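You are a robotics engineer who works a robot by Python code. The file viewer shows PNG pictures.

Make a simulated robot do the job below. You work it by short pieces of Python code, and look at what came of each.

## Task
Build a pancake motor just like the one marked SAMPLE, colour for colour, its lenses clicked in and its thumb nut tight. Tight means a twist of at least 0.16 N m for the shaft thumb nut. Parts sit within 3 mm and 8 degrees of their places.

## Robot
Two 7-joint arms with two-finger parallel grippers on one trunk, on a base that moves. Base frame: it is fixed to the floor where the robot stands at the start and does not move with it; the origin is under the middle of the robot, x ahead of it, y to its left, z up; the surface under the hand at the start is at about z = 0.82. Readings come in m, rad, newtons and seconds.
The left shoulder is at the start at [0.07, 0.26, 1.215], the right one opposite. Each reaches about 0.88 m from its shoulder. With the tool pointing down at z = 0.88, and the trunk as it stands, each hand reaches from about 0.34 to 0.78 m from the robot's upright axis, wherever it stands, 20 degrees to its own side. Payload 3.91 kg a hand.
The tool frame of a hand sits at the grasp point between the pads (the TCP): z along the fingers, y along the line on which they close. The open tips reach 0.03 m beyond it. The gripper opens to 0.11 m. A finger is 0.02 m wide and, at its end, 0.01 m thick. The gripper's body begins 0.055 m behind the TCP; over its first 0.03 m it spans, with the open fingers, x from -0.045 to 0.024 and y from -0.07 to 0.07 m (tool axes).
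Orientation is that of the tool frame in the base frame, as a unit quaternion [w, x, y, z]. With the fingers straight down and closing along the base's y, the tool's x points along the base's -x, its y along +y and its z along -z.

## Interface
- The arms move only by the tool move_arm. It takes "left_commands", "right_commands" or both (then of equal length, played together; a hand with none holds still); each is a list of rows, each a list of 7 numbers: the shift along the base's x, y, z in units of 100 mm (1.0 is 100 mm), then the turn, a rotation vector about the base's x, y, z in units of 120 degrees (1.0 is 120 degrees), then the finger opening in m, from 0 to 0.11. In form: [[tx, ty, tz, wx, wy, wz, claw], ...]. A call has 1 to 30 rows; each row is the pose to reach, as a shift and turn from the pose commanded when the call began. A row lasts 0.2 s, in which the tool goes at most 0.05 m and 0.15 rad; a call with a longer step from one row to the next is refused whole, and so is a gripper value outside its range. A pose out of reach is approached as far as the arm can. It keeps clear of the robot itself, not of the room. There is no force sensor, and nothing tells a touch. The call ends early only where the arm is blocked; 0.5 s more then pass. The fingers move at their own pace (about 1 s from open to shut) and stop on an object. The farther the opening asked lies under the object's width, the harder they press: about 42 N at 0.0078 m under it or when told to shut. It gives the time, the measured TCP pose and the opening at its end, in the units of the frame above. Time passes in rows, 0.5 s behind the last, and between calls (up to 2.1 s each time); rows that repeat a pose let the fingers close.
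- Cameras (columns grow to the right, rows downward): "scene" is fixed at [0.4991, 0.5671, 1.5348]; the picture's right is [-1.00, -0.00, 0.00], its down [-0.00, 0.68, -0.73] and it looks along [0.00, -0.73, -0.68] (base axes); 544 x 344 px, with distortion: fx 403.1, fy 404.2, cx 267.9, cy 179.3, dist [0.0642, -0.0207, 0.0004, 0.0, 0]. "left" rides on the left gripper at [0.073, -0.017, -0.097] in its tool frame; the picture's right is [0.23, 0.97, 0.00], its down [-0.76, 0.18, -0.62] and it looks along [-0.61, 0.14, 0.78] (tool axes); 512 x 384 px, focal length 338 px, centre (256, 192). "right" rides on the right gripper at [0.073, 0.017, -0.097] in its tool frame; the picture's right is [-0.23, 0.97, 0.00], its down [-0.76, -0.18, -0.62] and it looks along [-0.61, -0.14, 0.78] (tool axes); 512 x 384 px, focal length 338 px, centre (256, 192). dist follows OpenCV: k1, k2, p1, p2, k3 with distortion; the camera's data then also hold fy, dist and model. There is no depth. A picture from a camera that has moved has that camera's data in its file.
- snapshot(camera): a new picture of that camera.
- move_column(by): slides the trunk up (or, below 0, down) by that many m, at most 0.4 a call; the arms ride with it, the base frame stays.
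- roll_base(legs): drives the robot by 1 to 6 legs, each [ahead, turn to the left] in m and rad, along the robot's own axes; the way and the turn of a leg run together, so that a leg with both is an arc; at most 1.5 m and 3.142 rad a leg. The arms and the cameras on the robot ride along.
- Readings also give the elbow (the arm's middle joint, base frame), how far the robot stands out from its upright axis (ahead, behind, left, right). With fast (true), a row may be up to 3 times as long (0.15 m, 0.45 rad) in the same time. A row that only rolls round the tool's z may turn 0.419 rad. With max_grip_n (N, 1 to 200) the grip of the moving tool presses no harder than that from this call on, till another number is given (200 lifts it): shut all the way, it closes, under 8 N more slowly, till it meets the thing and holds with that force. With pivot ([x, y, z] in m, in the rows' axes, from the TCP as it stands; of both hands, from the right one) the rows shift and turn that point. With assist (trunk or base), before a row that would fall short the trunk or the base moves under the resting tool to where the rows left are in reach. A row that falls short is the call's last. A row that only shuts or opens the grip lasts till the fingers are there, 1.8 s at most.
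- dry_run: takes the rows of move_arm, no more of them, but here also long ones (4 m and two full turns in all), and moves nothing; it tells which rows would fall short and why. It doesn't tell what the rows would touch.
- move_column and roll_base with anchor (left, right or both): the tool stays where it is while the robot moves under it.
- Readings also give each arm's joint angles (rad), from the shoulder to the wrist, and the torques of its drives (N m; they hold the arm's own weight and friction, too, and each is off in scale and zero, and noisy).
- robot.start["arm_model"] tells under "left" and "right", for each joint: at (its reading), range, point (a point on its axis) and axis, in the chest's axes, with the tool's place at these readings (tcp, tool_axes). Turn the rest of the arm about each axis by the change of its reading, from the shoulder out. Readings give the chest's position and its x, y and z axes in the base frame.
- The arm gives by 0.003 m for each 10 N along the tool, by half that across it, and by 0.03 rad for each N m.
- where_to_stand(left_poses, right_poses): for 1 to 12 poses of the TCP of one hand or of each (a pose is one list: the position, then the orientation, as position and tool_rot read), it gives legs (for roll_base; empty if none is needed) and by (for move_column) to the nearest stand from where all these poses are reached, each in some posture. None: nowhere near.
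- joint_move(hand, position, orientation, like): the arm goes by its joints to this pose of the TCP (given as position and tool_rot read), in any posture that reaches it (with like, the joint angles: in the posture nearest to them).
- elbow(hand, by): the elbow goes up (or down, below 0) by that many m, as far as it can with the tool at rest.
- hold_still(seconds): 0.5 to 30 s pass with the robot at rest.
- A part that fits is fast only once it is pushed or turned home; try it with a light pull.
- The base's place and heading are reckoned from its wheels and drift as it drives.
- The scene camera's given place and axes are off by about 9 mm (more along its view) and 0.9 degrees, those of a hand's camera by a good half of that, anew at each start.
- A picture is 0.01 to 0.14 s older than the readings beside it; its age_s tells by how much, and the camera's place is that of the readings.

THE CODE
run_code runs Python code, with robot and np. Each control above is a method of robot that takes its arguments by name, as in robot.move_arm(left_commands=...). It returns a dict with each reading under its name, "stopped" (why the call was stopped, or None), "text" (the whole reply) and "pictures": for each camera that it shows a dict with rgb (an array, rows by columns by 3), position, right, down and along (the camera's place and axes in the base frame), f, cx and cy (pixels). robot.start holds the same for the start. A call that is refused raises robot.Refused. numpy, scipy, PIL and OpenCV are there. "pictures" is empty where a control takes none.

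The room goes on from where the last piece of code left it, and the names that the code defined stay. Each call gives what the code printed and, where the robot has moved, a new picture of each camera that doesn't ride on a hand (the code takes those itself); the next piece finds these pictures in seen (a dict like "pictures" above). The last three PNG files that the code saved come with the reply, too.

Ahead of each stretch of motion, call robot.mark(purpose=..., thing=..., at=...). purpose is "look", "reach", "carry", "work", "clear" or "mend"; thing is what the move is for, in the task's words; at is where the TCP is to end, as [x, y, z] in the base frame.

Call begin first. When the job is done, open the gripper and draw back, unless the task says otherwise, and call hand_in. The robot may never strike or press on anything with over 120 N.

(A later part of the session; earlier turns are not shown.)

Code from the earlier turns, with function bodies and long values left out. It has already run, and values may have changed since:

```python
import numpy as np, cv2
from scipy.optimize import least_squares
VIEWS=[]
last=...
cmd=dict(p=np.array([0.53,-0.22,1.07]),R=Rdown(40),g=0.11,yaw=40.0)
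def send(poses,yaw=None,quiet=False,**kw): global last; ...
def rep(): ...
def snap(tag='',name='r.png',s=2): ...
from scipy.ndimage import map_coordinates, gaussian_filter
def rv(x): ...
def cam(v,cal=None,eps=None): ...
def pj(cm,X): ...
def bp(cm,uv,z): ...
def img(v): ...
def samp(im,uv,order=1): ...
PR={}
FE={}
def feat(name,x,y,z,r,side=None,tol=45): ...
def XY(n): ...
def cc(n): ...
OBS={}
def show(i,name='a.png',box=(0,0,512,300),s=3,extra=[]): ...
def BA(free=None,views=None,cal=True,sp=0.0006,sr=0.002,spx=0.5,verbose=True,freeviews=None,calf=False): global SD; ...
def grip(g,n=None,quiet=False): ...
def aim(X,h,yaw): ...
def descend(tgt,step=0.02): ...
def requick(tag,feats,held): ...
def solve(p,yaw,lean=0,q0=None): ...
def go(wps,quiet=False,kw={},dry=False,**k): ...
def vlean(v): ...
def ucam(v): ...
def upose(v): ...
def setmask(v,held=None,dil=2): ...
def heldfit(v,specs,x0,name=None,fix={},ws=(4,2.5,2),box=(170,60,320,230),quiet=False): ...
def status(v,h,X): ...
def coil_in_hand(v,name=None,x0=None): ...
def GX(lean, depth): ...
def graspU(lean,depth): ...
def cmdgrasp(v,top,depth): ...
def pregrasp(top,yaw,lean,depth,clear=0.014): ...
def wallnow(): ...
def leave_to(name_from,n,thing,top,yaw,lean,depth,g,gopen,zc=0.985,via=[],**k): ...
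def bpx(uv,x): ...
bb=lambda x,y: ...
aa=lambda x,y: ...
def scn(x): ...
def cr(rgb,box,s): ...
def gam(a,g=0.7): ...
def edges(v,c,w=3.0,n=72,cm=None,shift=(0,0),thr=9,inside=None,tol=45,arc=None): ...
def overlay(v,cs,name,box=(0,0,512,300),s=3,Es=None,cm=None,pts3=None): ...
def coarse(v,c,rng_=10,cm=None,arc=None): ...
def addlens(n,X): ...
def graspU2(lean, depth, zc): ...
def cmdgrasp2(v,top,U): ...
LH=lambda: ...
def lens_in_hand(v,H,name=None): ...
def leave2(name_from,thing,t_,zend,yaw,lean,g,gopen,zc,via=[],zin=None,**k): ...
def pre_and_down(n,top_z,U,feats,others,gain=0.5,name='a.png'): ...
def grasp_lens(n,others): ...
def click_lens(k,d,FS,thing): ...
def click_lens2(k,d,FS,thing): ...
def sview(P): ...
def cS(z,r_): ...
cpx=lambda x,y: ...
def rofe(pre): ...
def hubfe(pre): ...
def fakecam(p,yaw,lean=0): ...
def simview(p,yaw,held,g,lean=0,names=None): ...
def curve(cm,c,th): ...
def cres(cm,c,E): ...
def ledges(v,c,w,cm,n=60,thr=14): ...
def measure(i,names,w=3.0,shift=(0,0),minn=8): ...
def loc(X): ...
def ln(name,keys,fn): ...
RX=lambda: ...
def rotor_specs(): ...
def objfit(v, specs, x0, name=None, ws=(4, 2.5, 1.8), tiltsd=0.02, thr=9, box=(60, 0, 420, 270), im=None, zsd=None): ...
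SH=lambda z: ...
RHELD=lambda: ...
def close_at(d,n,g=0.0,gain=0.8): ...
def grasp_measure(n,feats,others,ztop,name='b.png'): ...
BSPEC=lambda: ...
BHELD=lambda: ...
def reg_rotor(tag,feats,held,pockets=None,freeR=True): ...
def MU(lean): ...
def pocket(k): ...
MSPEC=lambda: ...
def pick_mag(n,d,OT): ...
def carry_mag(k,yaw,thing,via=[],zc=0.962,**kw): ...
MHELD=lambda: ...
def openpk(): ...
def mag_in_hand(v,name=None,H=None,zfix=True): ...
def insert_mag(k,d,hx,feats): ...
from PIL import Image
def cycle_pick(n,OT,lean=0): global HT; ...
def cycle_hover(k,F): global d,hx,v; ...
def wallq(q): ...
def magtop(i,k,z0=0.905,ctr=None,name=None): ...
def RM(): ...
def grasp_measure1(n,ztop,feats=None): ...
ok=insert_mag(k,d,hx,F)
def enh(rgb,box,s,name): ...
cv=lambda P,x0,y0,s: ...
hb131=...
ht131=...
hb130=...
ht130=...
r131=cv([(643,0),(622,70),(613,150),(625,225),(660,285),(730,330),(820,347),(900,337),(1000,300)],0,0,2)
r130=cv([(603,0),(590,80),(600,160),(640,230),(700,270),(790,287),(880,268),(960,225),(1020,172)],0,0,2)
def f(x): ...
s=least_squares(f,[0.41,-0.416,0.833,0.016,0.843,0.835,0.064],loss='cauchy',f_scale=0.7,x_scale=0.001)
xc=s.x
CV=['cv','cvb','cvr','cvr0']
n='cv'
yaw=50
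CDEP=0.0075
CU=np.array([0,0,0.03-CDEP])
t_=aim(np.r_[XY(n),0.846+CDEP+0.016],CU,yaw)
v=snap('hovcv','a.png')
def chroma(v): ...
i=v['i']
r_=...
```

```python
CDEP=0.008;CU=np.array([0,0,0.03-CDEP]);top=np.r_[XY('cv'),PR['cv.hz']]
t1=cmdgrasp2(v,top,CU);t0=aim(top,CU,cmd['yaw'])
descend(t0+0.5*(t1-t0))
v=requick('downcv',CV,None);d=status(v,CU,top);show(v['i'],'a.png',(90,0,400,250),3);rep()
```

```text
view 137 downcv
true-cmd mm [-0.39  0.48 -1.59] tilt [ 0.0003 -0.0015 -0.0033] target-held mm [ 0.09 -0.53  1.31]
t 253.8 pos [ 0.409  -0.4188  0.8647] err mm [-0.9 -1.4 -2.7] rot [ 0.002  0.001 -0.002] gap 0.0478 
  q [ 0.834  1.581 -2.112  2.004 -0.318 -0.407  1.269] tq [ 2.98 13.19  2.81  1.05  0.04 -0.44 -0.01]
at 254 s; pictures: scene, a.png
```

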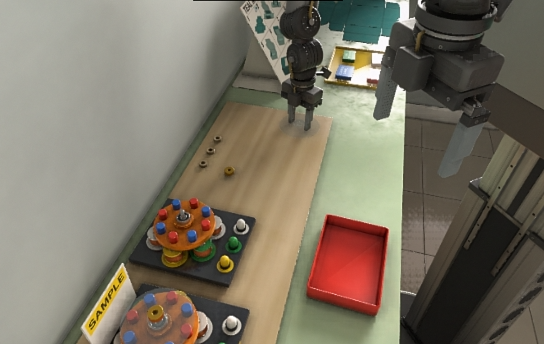

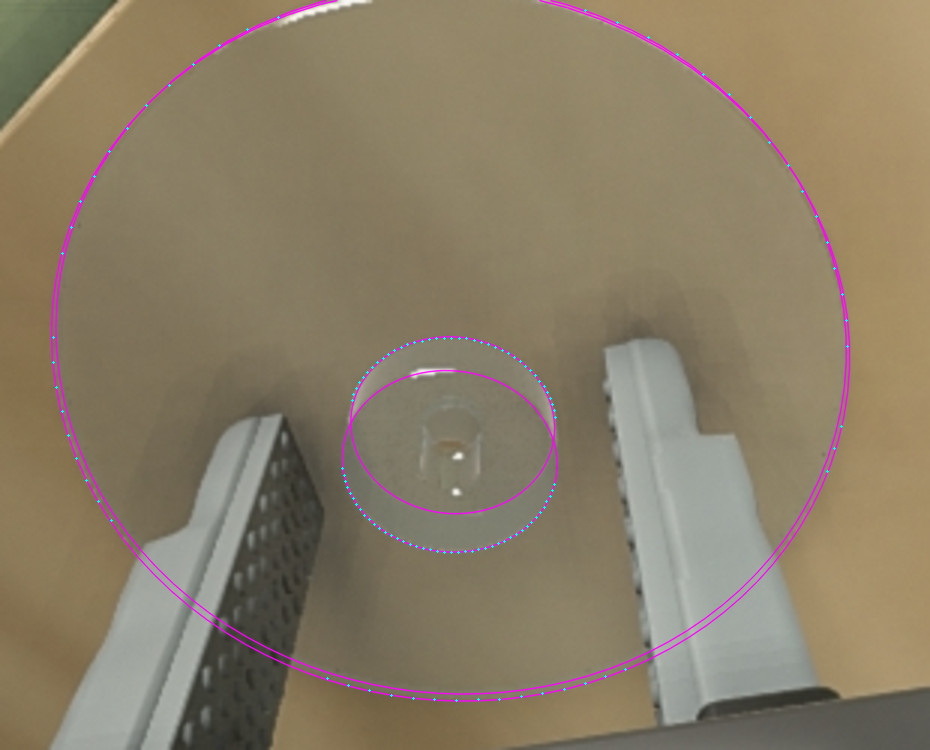

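```python
close_at([d[0],d[1],0.0009],30)
v=requick('graspcv',CV,None);i=v['i']
P_,A_=upose(v);HC=A_.T@(np.r_[XY('cv'),PR['cv.hz']]-P_);print(HC*1000,v['eps']*1000)
CSPEC=[(np.array([0,0,0,PR['cv.hr']]),(85,75)),(np.array([0,0,PR['cv.z']-PR['cv.hz'],PR['cv.hr']]),(-95,75)),(np.array([0,0,PR['cv.z']-PR['cv.hz'],PR['cv.r']]),(85,85)),(np.array([0,0,PR['cv.z0']-PR['cv.hz'],PR['cv.r']]),(-95,85))]
xc0=objfit(v,CSPEC,np.r_[HC,0,0,0],'a.png',ws=(3,2,1.8),im=chroma(v)['f32'],box=(90,0,400,250))
```

```text
t 255.4 pos [ 0.409  -0.4185  0.866 ] err mm [-1.  -0.6 -2.1] rot [ 0.003 -0.001 -0.004] gap 0.0311 
  q [ 0.834  1.585 -2.108  2.004 -0.321 -0.401  1.267] tq [ 3.22 13.38  3.04  1.29 -0.05 -0.34  0.04]
view 138 graspcv
[ 0.607  -0.0719 21.3364] [ 0.0926  0.9931  0.1513 -0.144  -0.6365 -0.0011]
object in hand mm [ 0.66 -0.16 21.25] spin deg 0.0 tilt [-0.0017  0.004 ] res 0.13 [35, 45, 42, 42]
at 255 s; pictures: scene, a.png
```

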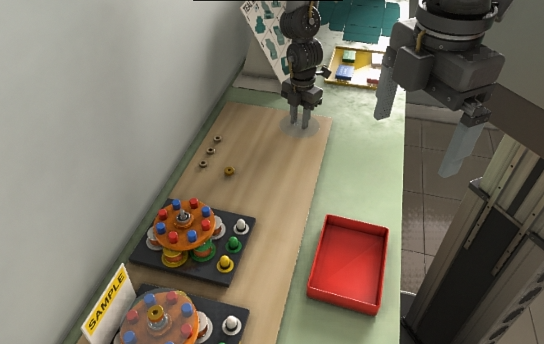

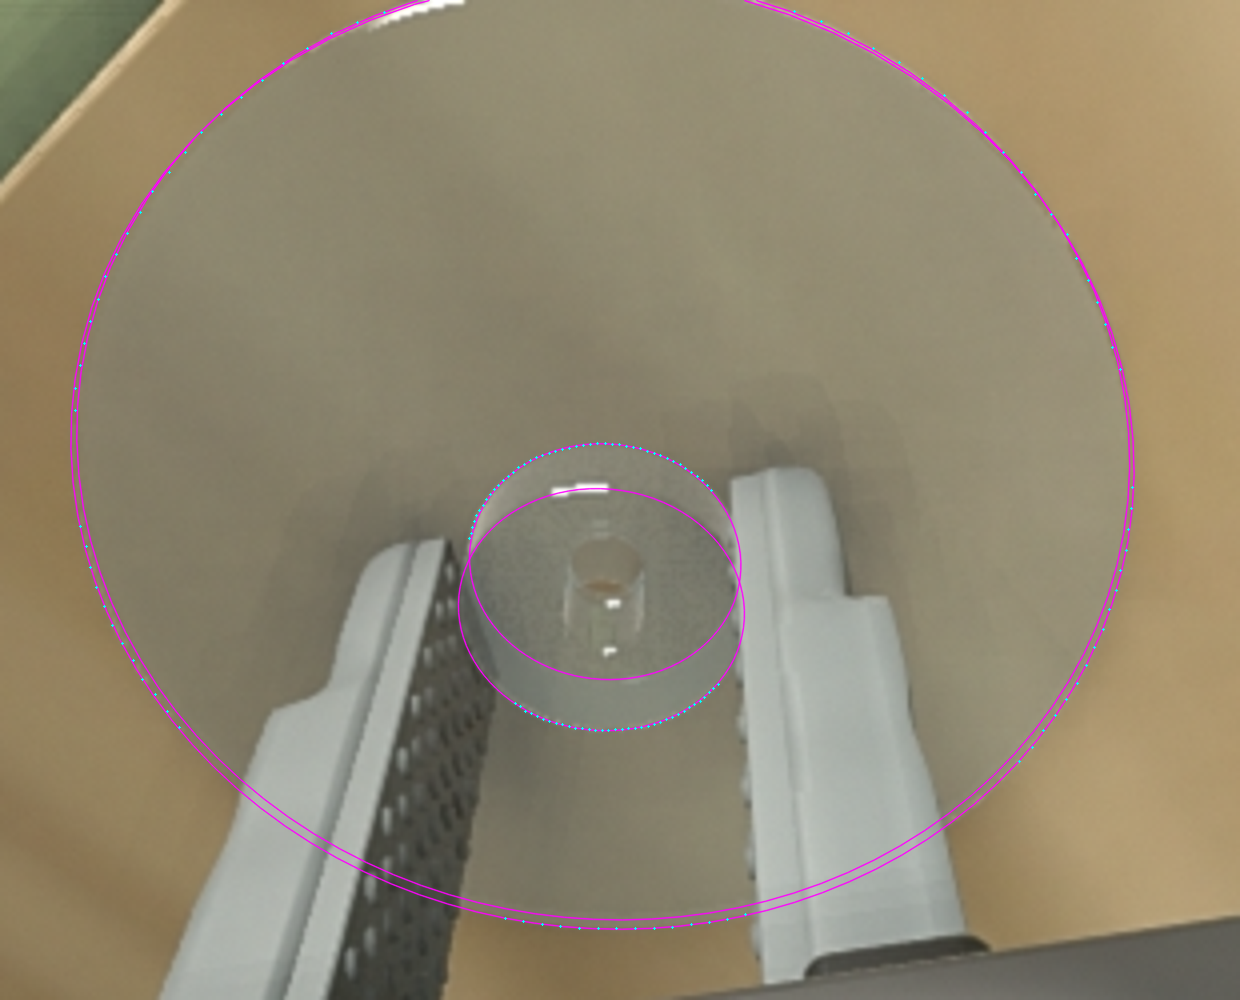

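```python
CH=PR['cv.hz']-PR['cv.z0'];HC=xc0[:3].copy();yaw=58
print(SH(0.9275),cc('shaft'))
t_=aim(SH(0.9275+0.006),HC+[0,0,CH],yaw);print(t_)
robot.mark(purpose='carry',thing='clear cover',at=[float(t_[0]),float(t_[1]),0.941])
go([np.r_[cmd['p'][:2],0.93],np.array([0.50,-0.275,0.98]),np.r_[t_[:2],0.988],t_],yaw=yaw,rad=0.025,yfrom=0.15,yto=0.85);wallnow()
v=snap('hovcover','a.png')
```

```text
[0.6772 0.0068 0.9275] [0.6772 0.0068 0.9275 0.0035]
[0.6774 0.0074 0.967 ]
t 259.7 pos [0.6763 0.0074 0.9667] err mm [-1.1 -0.  -0.3] rot [-0.001  0.002 -0.002] gap 0.0311 
  q [ 1.436  0.529 -1.845  1.401 -1.216 -0.058  1.885] tq [23.96  1.89  7.46 -1.08  0.03 -0.4   0.02]
wall ext [0.691 0.708 0.69 ]
view 139 hovcover
at 260 s; pictures: scene, a.png
```

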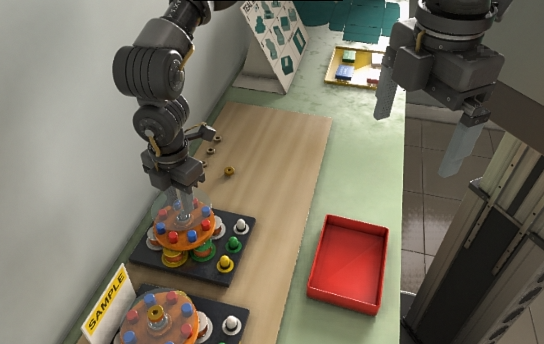

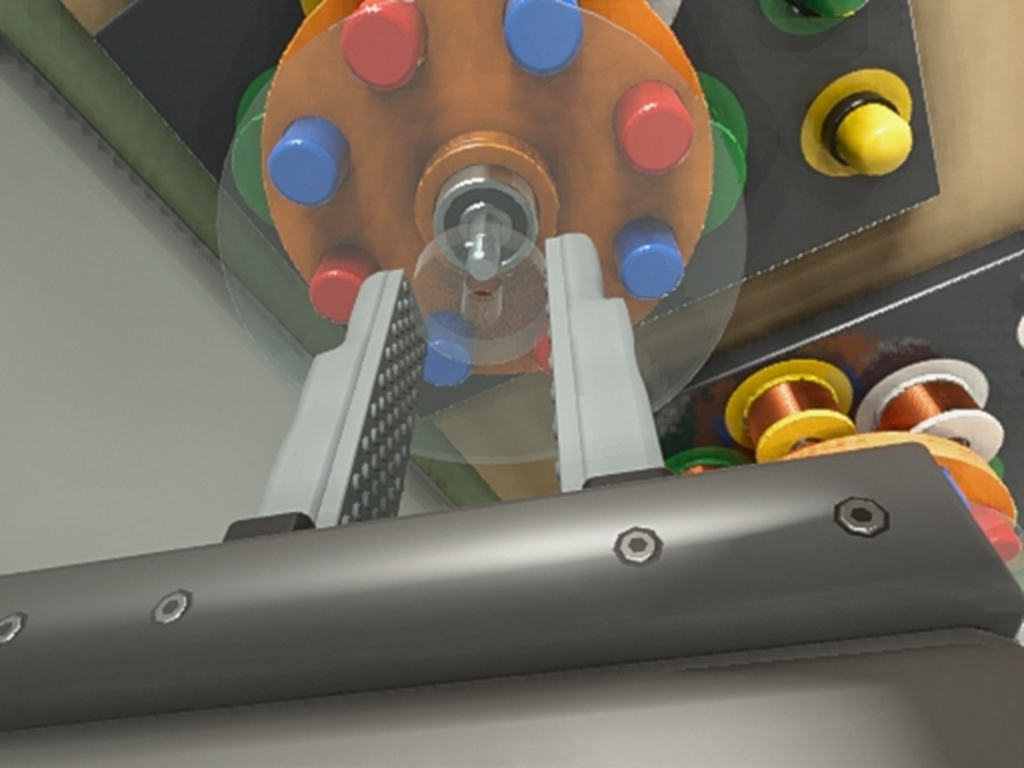

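```python
def reg(v,feats,held=None,free=[],ws=(4,2.5,2)):
    i=v['i'];setmask(v,held)
    for w in ws:
        measure(i,feats,w=w); r_=BA(free=free,views=[i],cal=False,sp=0.001,verbose=False)
    print({k_[1]:(len(x),round(float(np.median(np.abs(x))),2)) for k_,x in r_.items()},'eps',(v['eps']*1000).round(1),'rotor angle',np.degrees(PR['rp.a']-PR['pl.a']).round(2))
FC=['spY','spG','ldY','ldG','SpadY','SpadWn','SpadG','shaft','Lback','padG']+[f'rpm{kk}' for kk in (3,4,5,6,7)]
reg(v,FC,free=['rp.a','rp.x','rp.y'])
xc1=objfit(v,CSPEC,xc0,'b.png',ws=(3,2,1.8),box=(90,0,400,250),thr=6)
def cbot(x): return x[:3]+(rv([x[4],x[5],0])@np.array([0,0,CH]))
d=status(v,cbot(xc1),SH(0.9275));show(v['i'],'a.png',s=2)
```

```text
{'spY': (30, 0.07), 'spG': (22, 0.16), 'ldY': (20, 0.1), 'ldG': (8, 0.15), 'SpadY': (35, 0.06), 'SpadWn': (17, 0.07), 'SpadG': (14, 0.09), 'shaft': (14, 0.2), 'Lback': (28, 0.14), 'rpm3': (12, 0.63), 'rpm4': (26, 0.34), 'rpm5': (28, 0.9), 'rpm6': (25, 0.29), 'rpm7': (25, 0.21)} eps [-0.   0.7 -1.6 -0.5  1.6  0.5] rotor angle 0.0
object in hand mm [ 0.63 -0.13 21.09] spin deg 0.0 tilt [-0.0048  0.0077] res 0.13 [35, 45, 39, 39]
true-cmd mm [-0.23  0.28  0.48] tilt [-0.0032  0.0022 -0.0033] target-held mm [ 0.42 -0.17 -6.64]
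at 260 s; pictures: b.png, a.png
```

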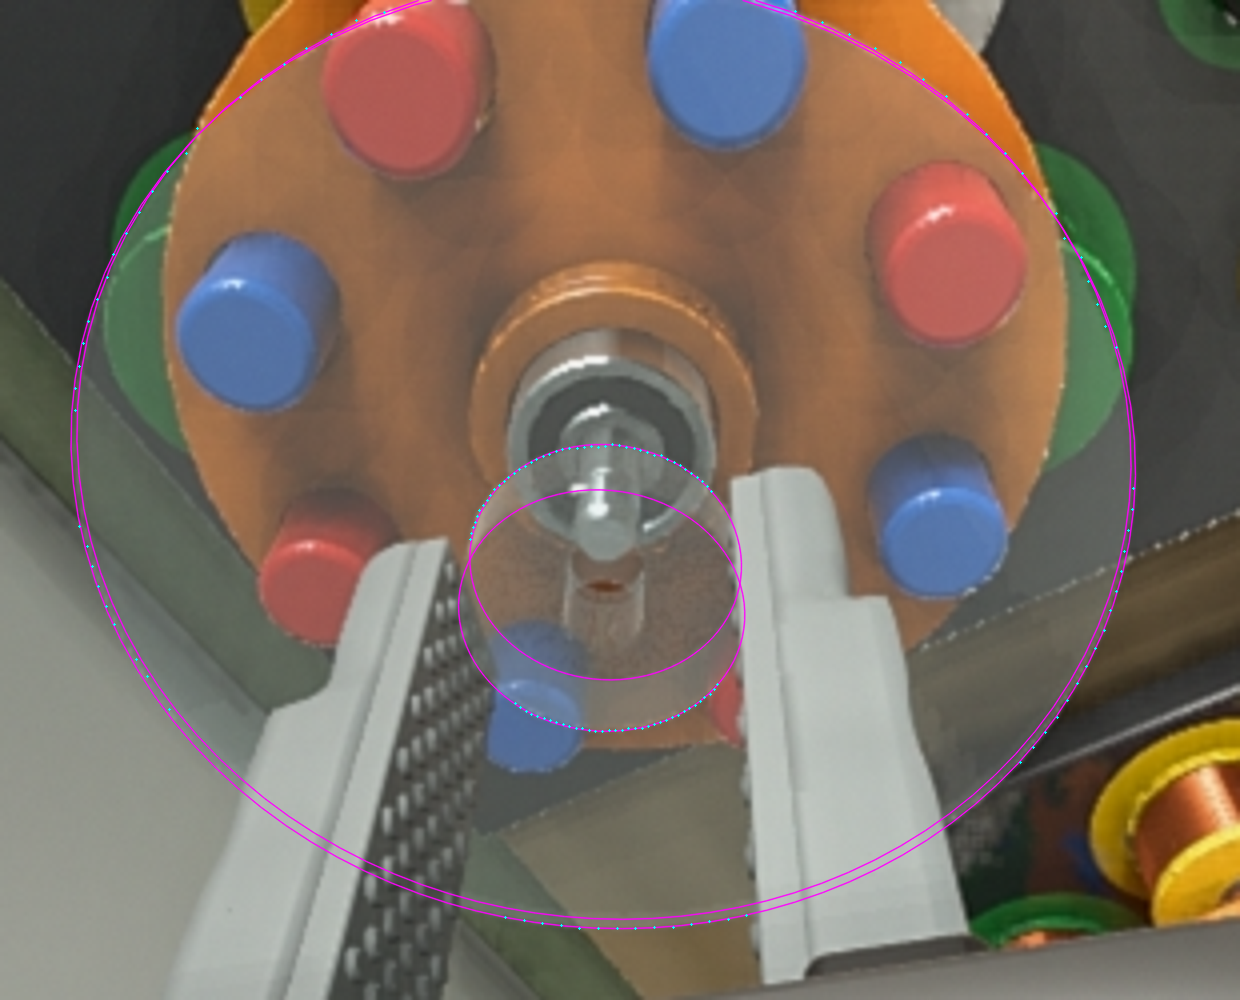

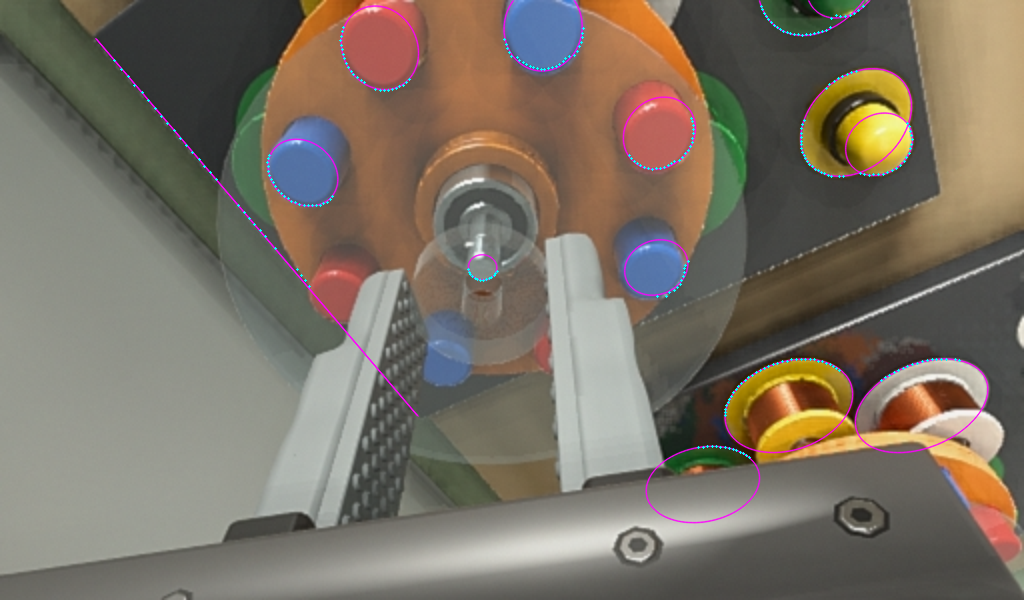

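```python
p0=cmd['p']+[d[0]*0.85,d[1]*0.85,0];g0=-d[2]
send([(p0+[0,0,-dz],cmd['R'],0.0) for dz in [0.001,0.6*g0,g0+0.0005,g0+0.003,g0+0.006]],quiet=True);rep()
v=snap('incover',None);FC2=[f_ for f_ in FC if f_!='shaft']
reg(v,FC2,free=['rp.a'])
xc2=objfit(v,CSPEC,xc1,'b.png',ws=(3,2,1.8),box=(90,0,400,250),thr=6)
d=status(v,cbot(xc2),SH(0.9275))
```

```text
t 261.0 pos [0.6775 0.0073 0.9531] err mm [-0.2  0.  -1.3] rot [-0.001  0.002 -0.002] gap 0.0311 
  q [ 1.426  0.515 -1.88   1.374 -1.176 -0.051  1.874] tq [24.45  1.61  7.14 -1.    0.05 -0.47  0.05]
view 140 incover
{'spY': (29, 0.13), 'spG': (23, 0.29), 'ldY': (21, 0.1), 'ldG': (11, 0.1), 'SpadY': (34, 0.08), 'SpadWn': (23, 0.13), 'Lback': (32, 0.12), 'rpm3': (14, 0.32), 'rpm4': (27, 1.03), 'rpm5': (30, 0.45), 'rpm6': (26, 0.26), 'rpm7': (27, 0.56)} eps [-1.   0.3  0.1  0.1 -3.8 -0.7] rotor angle -0.95
object in hand mm [ 0.61 -0.11 21.13] spin deg 0.0 tilt [-0.0032  0.0072] res 0.13 [35, 44, 41, 39]
true-cmd mm [-0.34  1.31 -1.14] tilt [-0.0028 -0.0034 -0.0055] target-held mm [-0.03 -1.08  7.65]
at 261 s; pictures: scene, b.png
```

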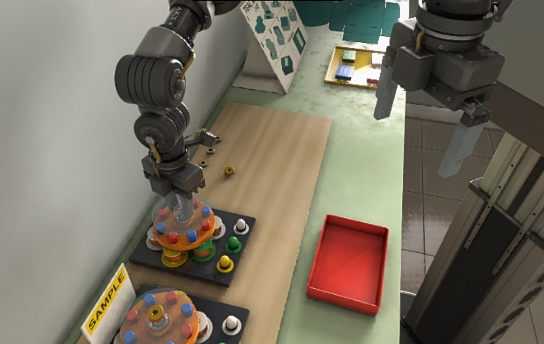

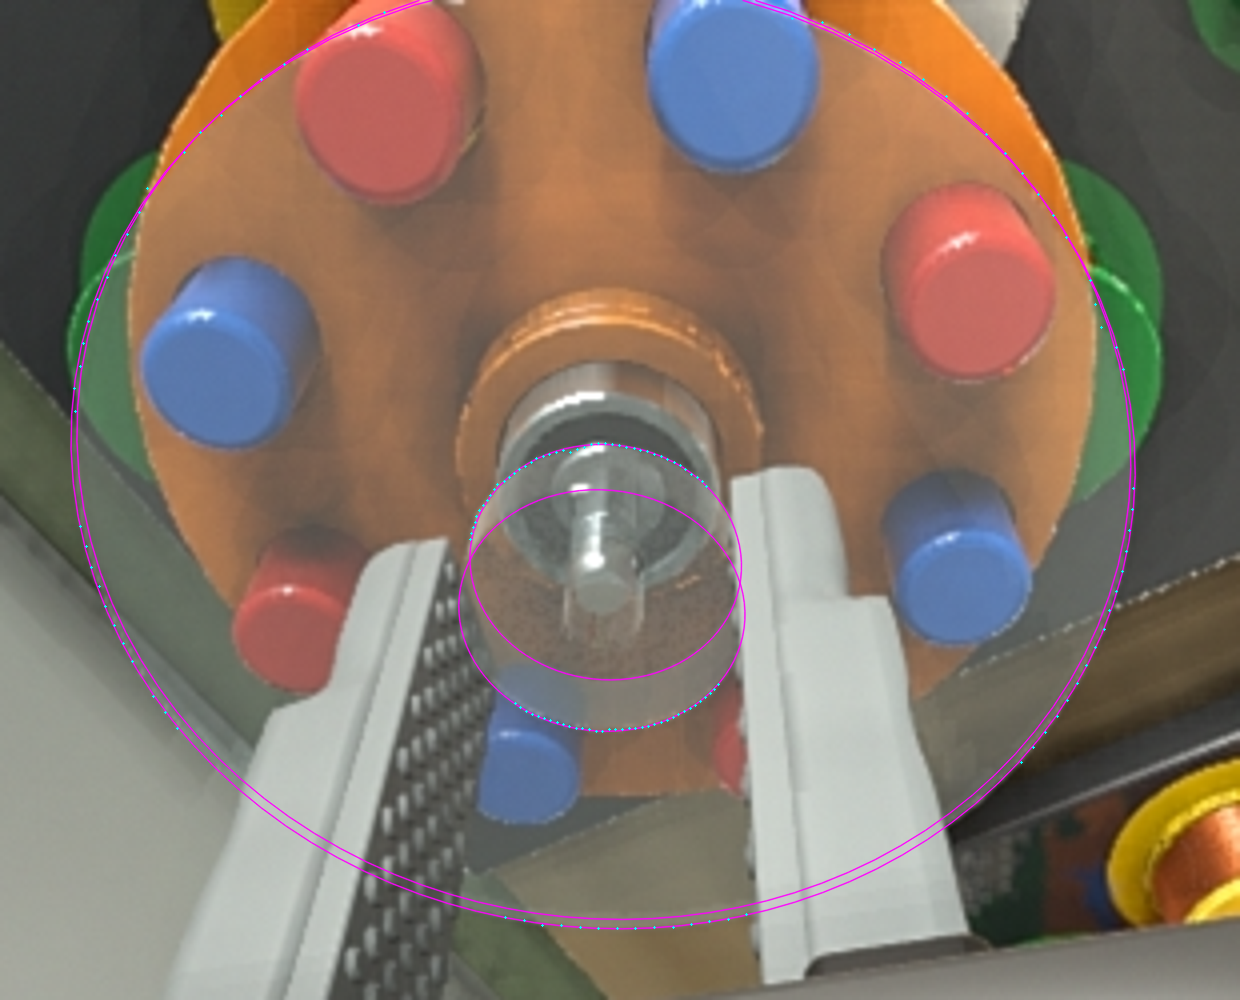

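```python
p0=cmd['p']+[d[0]*0.6,d[1]*0.6,0];dz=0.9275-d[2]-0.9065
send([(p0+[0,0,-dz*f_],cmd['R'],0.0) for f_ in [0.3,0.65,0.9,1.0]],quiet=True);rep()
v=snap('seatcover',None)
reg(v,FC2,free=['rp.a'])
xc3=objfit(v,CSPEC,xc2,'b.png',ws=(3,2,1.8),box=(90,0,400,250),thr=6)
d=status(v,cbot(xc3),SH(0.9275));print('cover bottom z',0.9275-d[2])
show(v['i'],'a.png',s=2)
```

```text
t 262.1 pos [0.6782 0.0071 0.941 ] err mm [ 0.5  0.5 -0.1] rot [-0.001  0.002 -0.002] gap 0.0311 
  q [ 1.403  0.506 -1.883  1.347 -1.157 -0.058  1.859] tq [24.    1.48  7.29 -1.25 -0.06 -0.33  0.03]
view 141 seatcover
{'spY': (28, 0.19), 'spG': (25, 0.3), 'ldY': (22, 0.1), 'ldG': (13, 0.07), 'SpadY': (32, 0.05), 'SpadWn': (20, 0.13), 'Lback': (29, 0.15), 'rpm3': (14, 0.15), 'rpm4': (26, 0.39), 'rpm5': (33, 0.37), 'rpm6': (30, 0.16), 'rpm7': (28, 0.48)} eps [-0.7 -0.6 -0.1  0.1 -4.3 -2.3] rotor angle -1.06
object in hand mm [ 0.63 -0.17 21.11] spin deg 0.0 tilt [-0.0052  0.007 ] res 0.17 [35, 41, 42, 40]
true-cmd mm [-0.2   1.66 -0.22] tilt [-0.0032 -0.005  -0.0071] target-held mm [-0.22 -0.73 20.06]
cover bottom z 0.9074433984757346
at 262 s; pictures: scene, b.png, a.png
```

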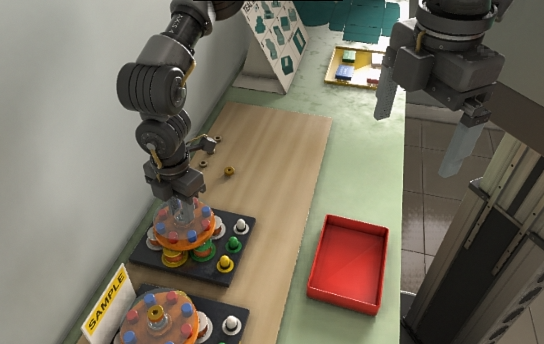

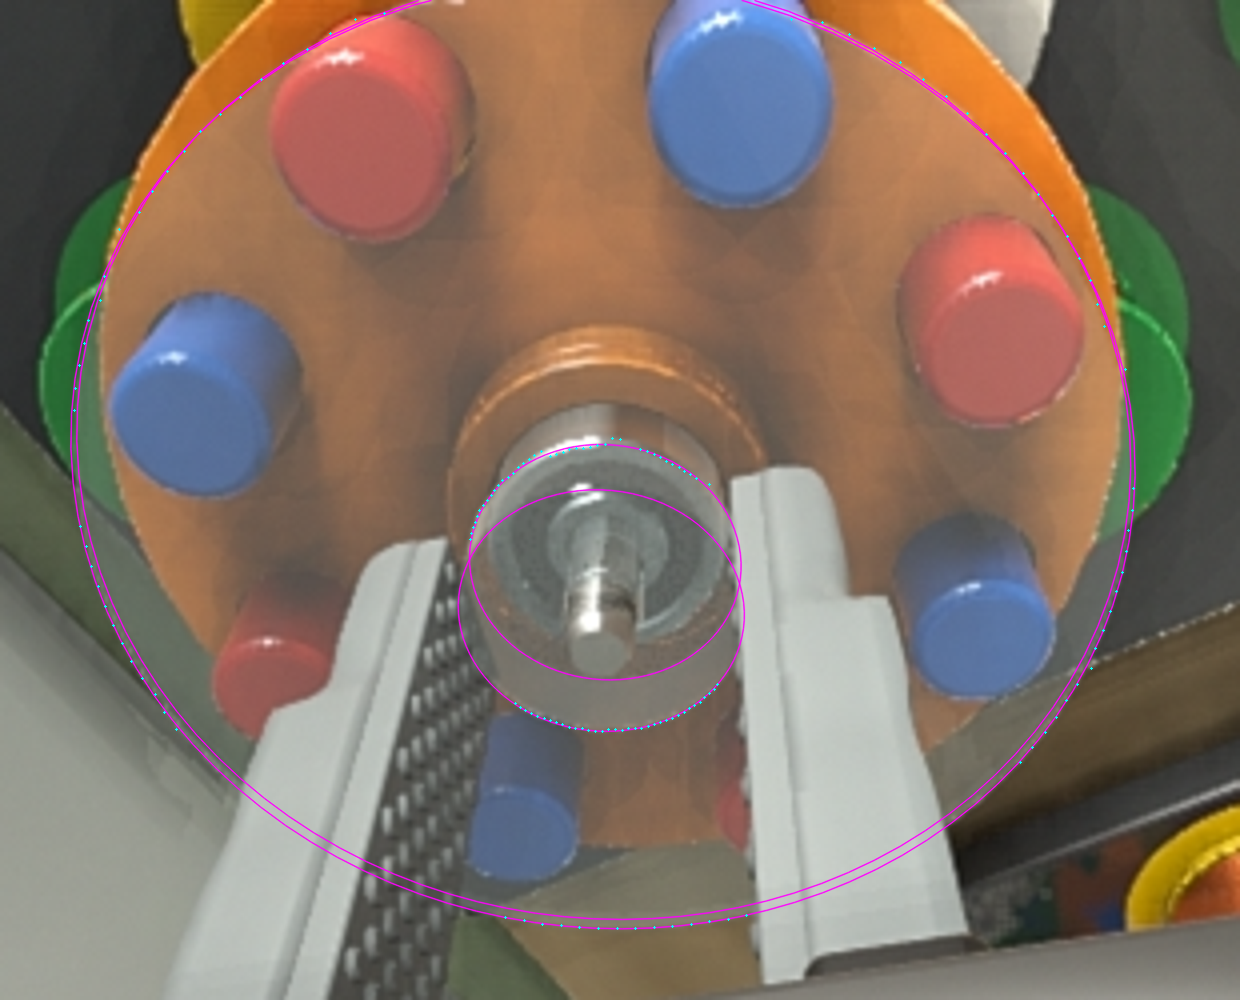

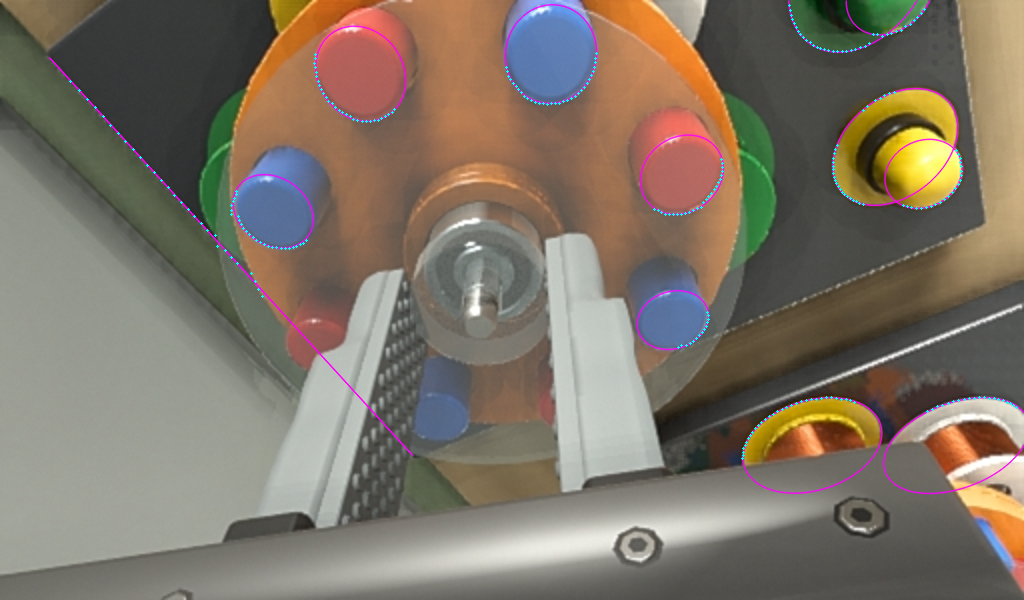

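```python
print(cc('nut'),FE['nut']['keys'],[k_[0] for k_ in OBS if k_[1]=='nut'])
ims=[]
for i in (93,95,100,121,0,1):
    cm=cam(VIEWS[i]);u=pj(cm,cc('nut')[:3]);print(i,u,VIEWS[i]['cmd']['yaw'] if 'yaw' in VIEWS[i]['cmd'] else None)
    if not(20<u[0]<500 and 20<u[1]<300): continue
    b=(int(u[0])-35,int(u[1])-40,int(u[0])+35,int(u[1])+30)
    ims.append(overlay(VIEWS[i],[cc('nut')],None,b,7))
Image.fromarray(np.concatenate(ims[:3],1)).save('a.png')
if len(ims)>3: Image.fromarray(np.concatenate(ims[3:],1)).save('b.png')
# all views in which the nut is large
L=[]
for v_ in VIEWS:
    if v_['i']>121: continue
    try:
        cm=cam(v_);q=(cc('nut')[:3]-cm[0])@cm[1];u=pj(cm,cc('nut')[:3])
        if q[2]>0.03 and 25<u[0]<490 and 25<u[1]<215: L.append((v_['i'],round(float(q[2]),3),u.round().tolist()))
    except Exception as e: pass
print(L)
```

```text
[ 0.6004 -0.2057  0.8467  0.0127] ['nut.x', 'nut.y', 'nut_z', 'nut_r'] [0, 1, 3, 5, 6, 38, 39, 46, 47, 93, 94, 95, 96, 107]
93 [330.2514 151.3829] 35
95 [335.5481 178.8251] 35
100 [445.2226 215.5947] 30
121 [348.0014 225.056 ] 25
0 [229.9907 105.8344] 40.0
1 [205.0875 162.5347] 35
[(0, 0.351, [230.0, 106.0]), (1, 0.301, [205.0, 163.0]), (5, 0.164, [116.0, 73.0]), (6, 0.14, [93.0, 101.0]), (73, 0.153, [476.0, 63.0]), (93, 0.19, [330.0, 151.0]), (94, 0.19, [330.0, 151.0]), (95, 0.169, [336.0, 179.0]), (96, 0.17, [335.0, 179.0]), (107, 0.2, [214.0, 170.0]), (108, 0.2, [214.0, 170.0]), (109, 0.178, [209.0, 199.0]), (110, 0.178, [210.0, 199.0]), (114, 0.213, [289.0, 199.0]), (115, 0.213, [289.0, 199.0])]
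at 262 s; pictures: a.png, b.png
```

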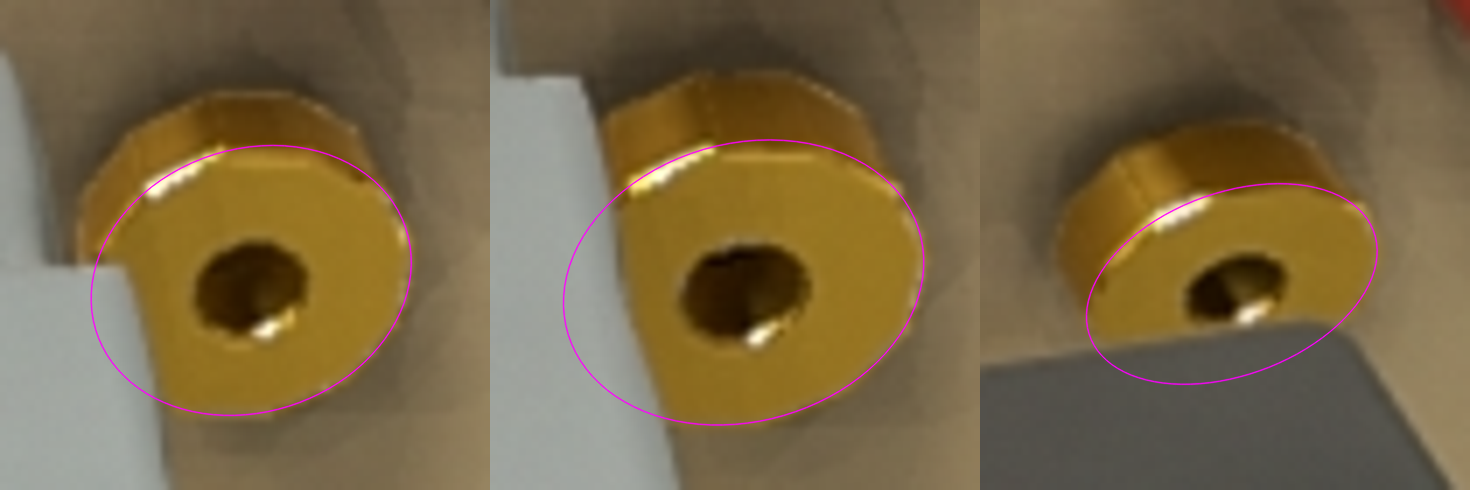

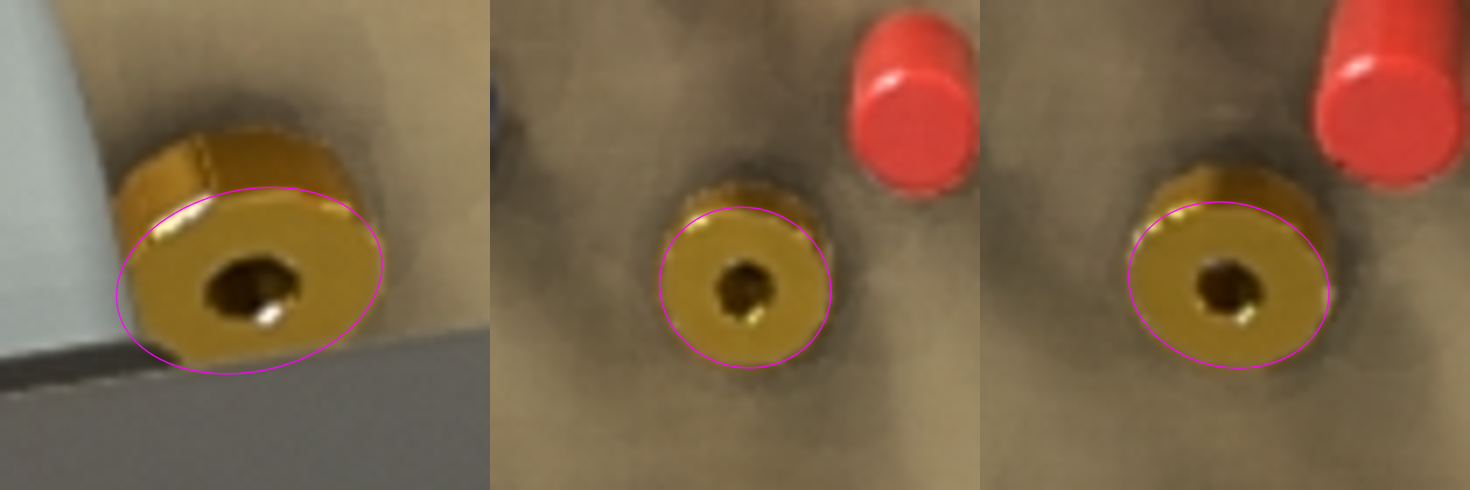

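```python
for i,P,o in ((93,[(80,205),(130,132),(210,94),(295,94),(358,130)],(295,111)),(95,[(115,118),(205,73),(300,70),(370,110)],(300,138))):
    X=bp(cam(VIEWS[i]),cv(P,o[0],o[1],7),0.8330)[:,:2]
    R_=X-XY('nut');print(np.hypot(*R_.T).round(4),np.degrees(np.arctan2(R_[:,1],R_[:,0])).round(1),'edge dirs',(np.degrees(np.arctan2(*np.diff(X,axis=0).T[::-1]))).round(1),np.hypot(*np.diff(X,axis=0).T).round(4))
print(last['text'])
for yaw in (0,10,20,120,210,300,325,335):
    q=np.array(last['right_joint angles']);q[6]-=np.radians(yaw-58)
    r_=solve(cmd['p']+[0,0,0.012],yaw,0,q);print(yaw,r_[0].round(2),round(r_[1],4))
```

```text
[0.0121 0.0106 0.0101 0.0109 0.0122] [ -64.8 -104.2 -144.2  177.2  144.7] edge dirs [175.5 141.8 112.3  82.2] [0.0078 0.0071 0.007  0.0066]
[0.0102 0.0098 0.0108 0.012 ] [-100.7 -143.4  177.6  144.1] edge dirs [144.8 114.6  81.4] [0.0073 0.0069 0.0067]
t: 262.1
left_position: [0.3272, 0.169, 1.2651]
left_tool_rot: [-0.001, -0.221, 0.975, 0.0]
left_finger_gap: 0.1099
left_joint angles: [2.147, 0.065, -1.532, 2.267, -1.23, 0.478, -2.414]
left_joint torques: [15.01, 2.18, 5.12, -2.12, 0.16, -0.29, 0.0]
left_elbow: [0.2933, 0.4065, 1.5818]
right_position: [0.6782, 0.0071, 0.941]
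right_tool_rot: [-0.001, -0.484, 0.875, 0.0]
right_finger_gap: 0.0311
right_joint angles: [1.403, 0.506, -1.883, 1.347, -1.157, -0.058, 1.859]
right_joint torques: [24.0, 1.48, 7.29, -1.25, -0.06, -0.33, 0.03]
right_elbow: [0.5994, -0.1919, 1.3016]
right joints allow a turn about the tool's z of: [1.222, -5.061]
trunk travel left (down, up): [-0.879, 0.061]
robot x, y, heading: [0.0527, 0.0121, 0.443]
stands out: [0.625, 0.284, 0.326, 0.498]
chest position: [0.0521, 0.012, 1.3712]
chest axes: [[0.903, 0.4297, -0.0002], [-0.4297, 0.903, 0.0002], [0.0003, -0.0001, 1.0]]
0 [ 1.4   0.53 -1.82  1.37 -1.21 -0.08  2.86] 0.0005
10 [ 1.42  0.52 -1.86  1.38 -1.18 -0.06  2.7 ] 0.0004
20 [ 1.43  0.52 -1.9   1.38 -1.16 -0.05  2.54] 0.0003
120 [ 1.48  0.51 -1.99  1.4  -1.1  -0.01  0.83] 0.0002
210 [ 1.48  0.51 -1.99  1.4  -1.1  -0.   -0.74] 0.0002
300 [ 1.5   0.49 -2.05  1.41 -1.06  0.02 -2.29] 0.0002
325 [ 1.54  0.48 -2.13  1.42 -1.    0.05 -2.69] 0.0003
335 [ 1.56  0.47 -2.18  1.43 -0.96  0.07 -2.84] 0.0004
at 262 s; pictures: none, as the robot has not moved
```

```python
PR['nut_br']=0.0044
feat('nutbore','nut.x','nut.y','nut_z','nut_br',tol=0)
for i in (93,95,0,1,107):
    for w in (2.5,): measure(i,['nutbore'],w=w)
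r_=BA(free=['nut.x','nut.y','nut_z','nut_r','nut_br'],views=[93,95,0,1,107],cal=False,freeviews=[],verbose=False)
print(cc('nut'),PR['nut_br'],{k_:(len(x),round(float(np.median(np.abs(x))),2)) for k_,x in r_.items() if k_[1].startswith('nut')})
n='nut';yaw=203.5;NDEP=0.009;NU=np.array([0,0,0.03-NDEP])
t_=aim(np.r_[XY(n),0.847+NDEP+0.016],NU,yaw);print(t_)
wp=[np.r_[cmd['p'][:2],0.99],np.r_[t_[:2],0.94],t_]
kw_=dict(yaw=yaw,yfrom=0.08,yto=0.95,rad=0.025)
go(wp,dry=True,**kw_)
```

```text
[ 0.6    -0.2058  0.8472  0.0125] 0.0040791235388726345 {(0, 'nut'): (18, 0.14), (1, 'nut'): (21, 0.13), (93, 'nut'): (17, 0.11), (95, 'nut'): (18, 0.13), (107, 'nut'): (14, 0.23), (93, 'nutbore'): (16, 0.28), (95, 'nutbore'): (10, 0.38), (0, 'nutbore'): (30, 0.18), (1, 'nutbore'): (30, 0.26)}
[ 0.6    -0.2058  0.893 ]
30 every row is in reach
at 262 s; pictures: scene
```

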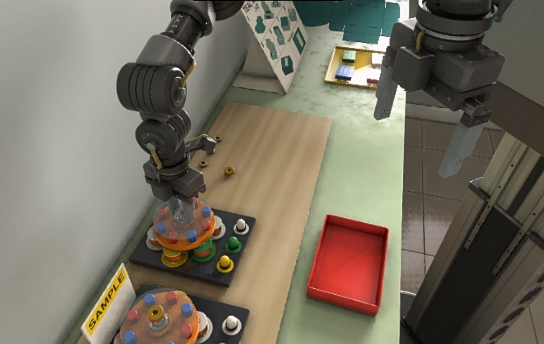

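```python
robot.mark(purpose='clear',thing='clear cover',at=[float(cmd['p'][0]),float(cmd['p'][1]),0.99])
grip(0.041,quiet=True)
v=snap('relcover',None);VREL=v['i']
robot.mark(purpose='reach',thing='thumb nut',at=[float(t_[0]),float(t_[1]),0.868])
go(wp,**kw_);wallnow()
v=snap('hovnut','a.png')
Image.fromarray(VIEWS[VREL]['rgb']).resize((1024,768),Image.LANCZOS).save('b.png')
```

```text
view 142 relcover
t 269.3 pos [ 0.5991 -0.2062  0.8944] err mm [-0.9 -0.4  1.4] rot [0.002 0.    0.003] gap 0.0409 
  q [ 1.389  1.012 -2.15   1.796 -0.867 -0.243 -0.817] tq [15.76  3.63  5.72 -0.25  0.08 -0.31  0.01]
wall ext [0.704 0.711 0.677]
view 143 hovnut
at 269 s; pictures: scene, a.png, b.png
```

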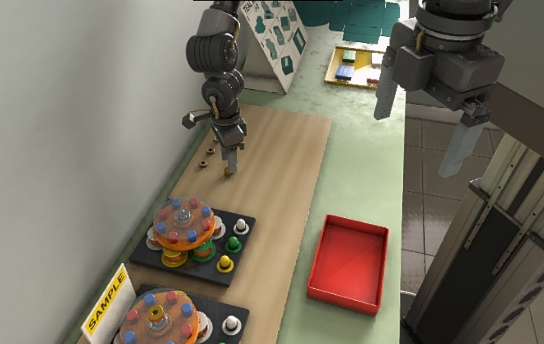

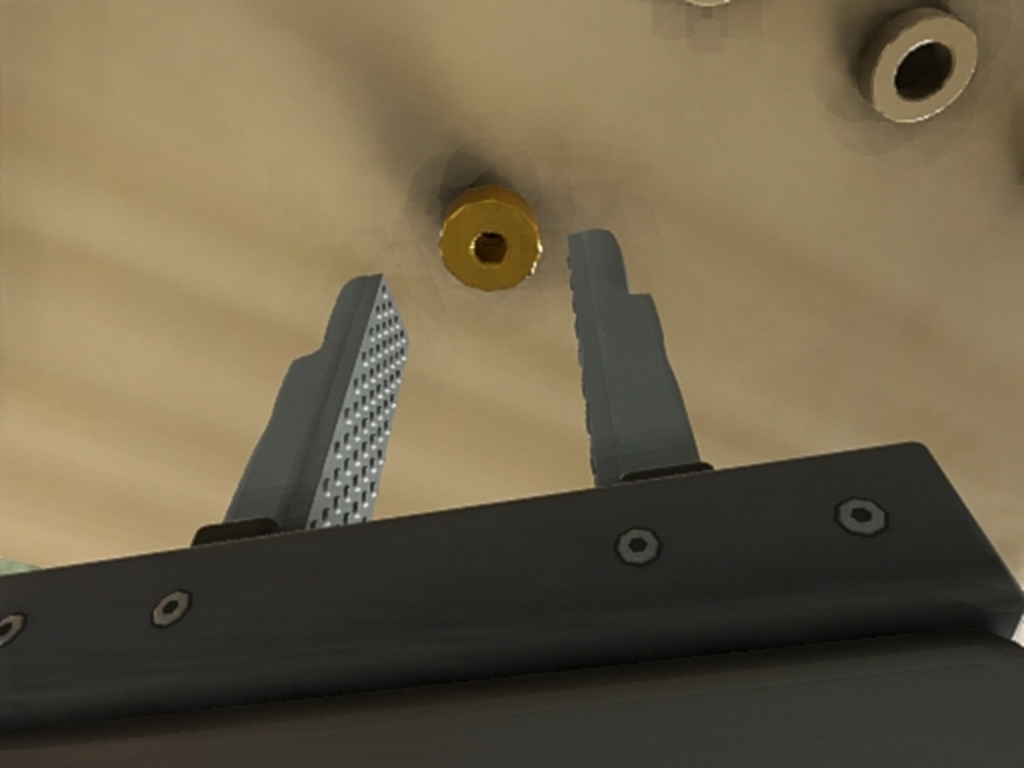

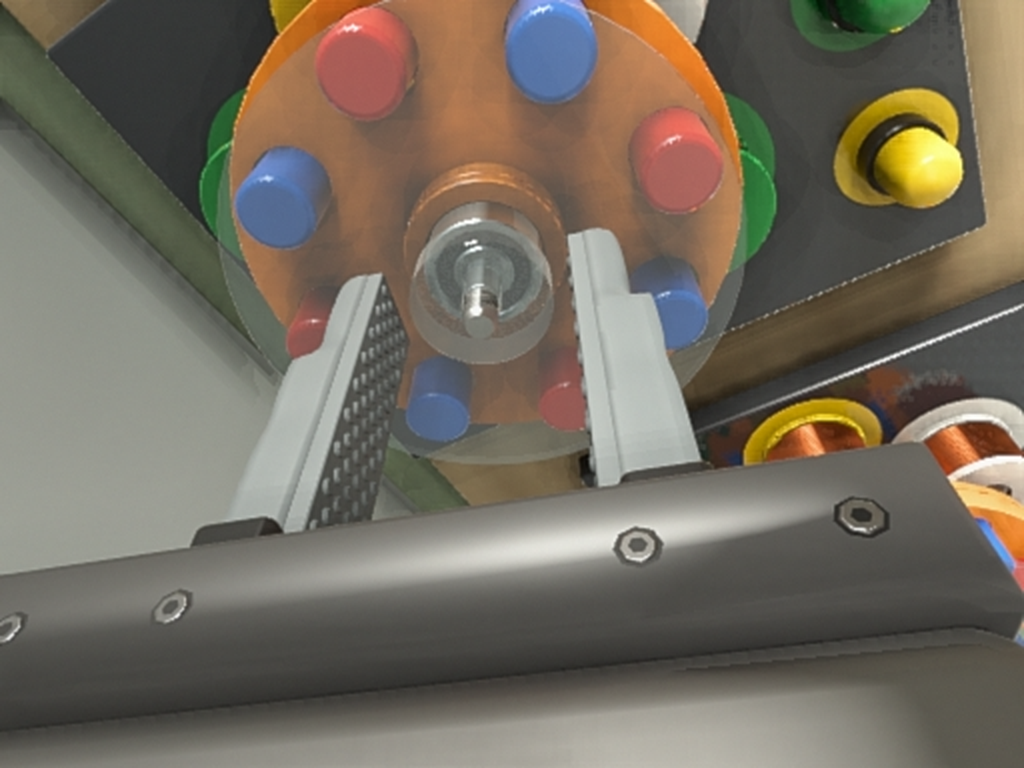

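```python
def gon(c,z,R,a0):
    th=np.radians(a0+30*np.arange(13));return np.c_[c[0]+R*np.cos(th),c[1]+R*np.sin(th),np.full(13,z)]
def gonfit(v,cm,x0,zt,zh,name=None,box=None,up=1,mask=None,free=(0,1,2,3),ws=(3,2,1.5),bore=True):
    # x=(cx,cy,R,a0); far side of top face, near side of head's lower edge, and bore. up=+1: z up
    x=np.array(x0,float);im=img(v);mask=v['fmask'] if mask is None else mask
    def segs(x):
        T=gon(x,zt,x[2],x[3]);B=gon(x,zh,x[2],x[3]);out=[]
        for j in range(12):
            m=(T[j]+T[j+1])/2;nn=m-np.r_[x[:2],zt];vis=(cm[0]-m)@nn>0
            out.append((B[j],B[j+1]) if vis else (T[j],T[j+1]))
        return out
    for w in ws:
        Es=[]
        for a,b in segs(x):
            t=np.linspace(0.2,0.8,5)[:,None];uv=pj(cm,a*(1-t)+b*t);tt=uv[-1]-uv[0];tt/=np.linalg.norm(tt);nr=np.array([tt[1],-tt[0]])
            s=np.arange(-w-1,w+1.01,0.25);pr=samp(im,uv[:,None]+s[None,:,None]*nr);g=np.linalg.norm(pr[:,4:]-pr[:,:-4],axis=2);sg=s[2:-2]
            j=(g*np.exp(-0.5*(sg/(w*1.2))**2)).argmax(1);idx=np.clip(j[:,None]+np.arange(-4,5),0,len(sg)-1);I=np.arange(5)
            gg=np.maximum(g[I[:,None],idx]-0.5*g[I,j][:,None],0);E=uv+((gg*sg[idx]).sum(1)/np.maximum(gg.sum(1),1e-6))[:,None]*nr
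            ok=(g[I,j]>7)&~mask[E[:,1].round().astype(int),E[:,0].round().astype(int)];Es.append(E[ok])
        Eb=edges(dict(rgb=v['rgb'],mask=mask),np.r_[x[:2],zt,PR['nut_br']],w=min(w,2.5),cm=cm,tol=0,n=30) if bore else []
        def f(y):
            xx=x.copy();xx[list(free)]=y
            return np.concatenate([cres(cm,np.r_[a,b],E) for (a,b),E in zip(segs(xx),Es) if len(E)]+([cres(cm,np.r_[xx[:2],zt,PR['nut_br']],Eb)] if len(Eb) else []))
        s_=least_squares(f,x[list(free)],loss='cauchy',f_scale=0.5,x_scale=np.array([0.001,0.001,0.001,5])[list(free)]);x[list(free)]=s_.x
    print('gon',(x[:3]*1000).round(2),round(x[3],1),'res',np.median(np.abs(s_.fun)).round(2),len(s_.fun))
    if name:
        u=pj(cm,np.r_[x[:2],zt]);box=box or (u[0]-60,u[1]-60,u[0]+60,u[1]+45)
        overlay(v,[np.r_[a,b] for a,b in segs(x)]+[np.r_[x[:2],zt,PR['nut_br']]],name,box,8,Es+[Eb],cm=cm)
    return x
setmask(v)
xg=gonfit(v,cam(v),[*XY('nut'),0.0135,23.5+15],0.8472,0.837,'a.png')
for i in (93,95): 
    setmask(VIEWS[i]);gonfit(VIEWS[i],cam(VIEWS[i]),[*XY('nut'),0.0135,23.5+15],0.8472,0.837,'b.png')
```

```text
gon [ 599.32 -204.89   12.62] 37.2 res 0.23 90
gon [ 600.16 -205.58   12.59] 38.3 res 0.18 50
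gon [ 600.1  -205.33   12.42] 38.3 res 0.16 39
at 269 s; pictures: a.png, b.png
```

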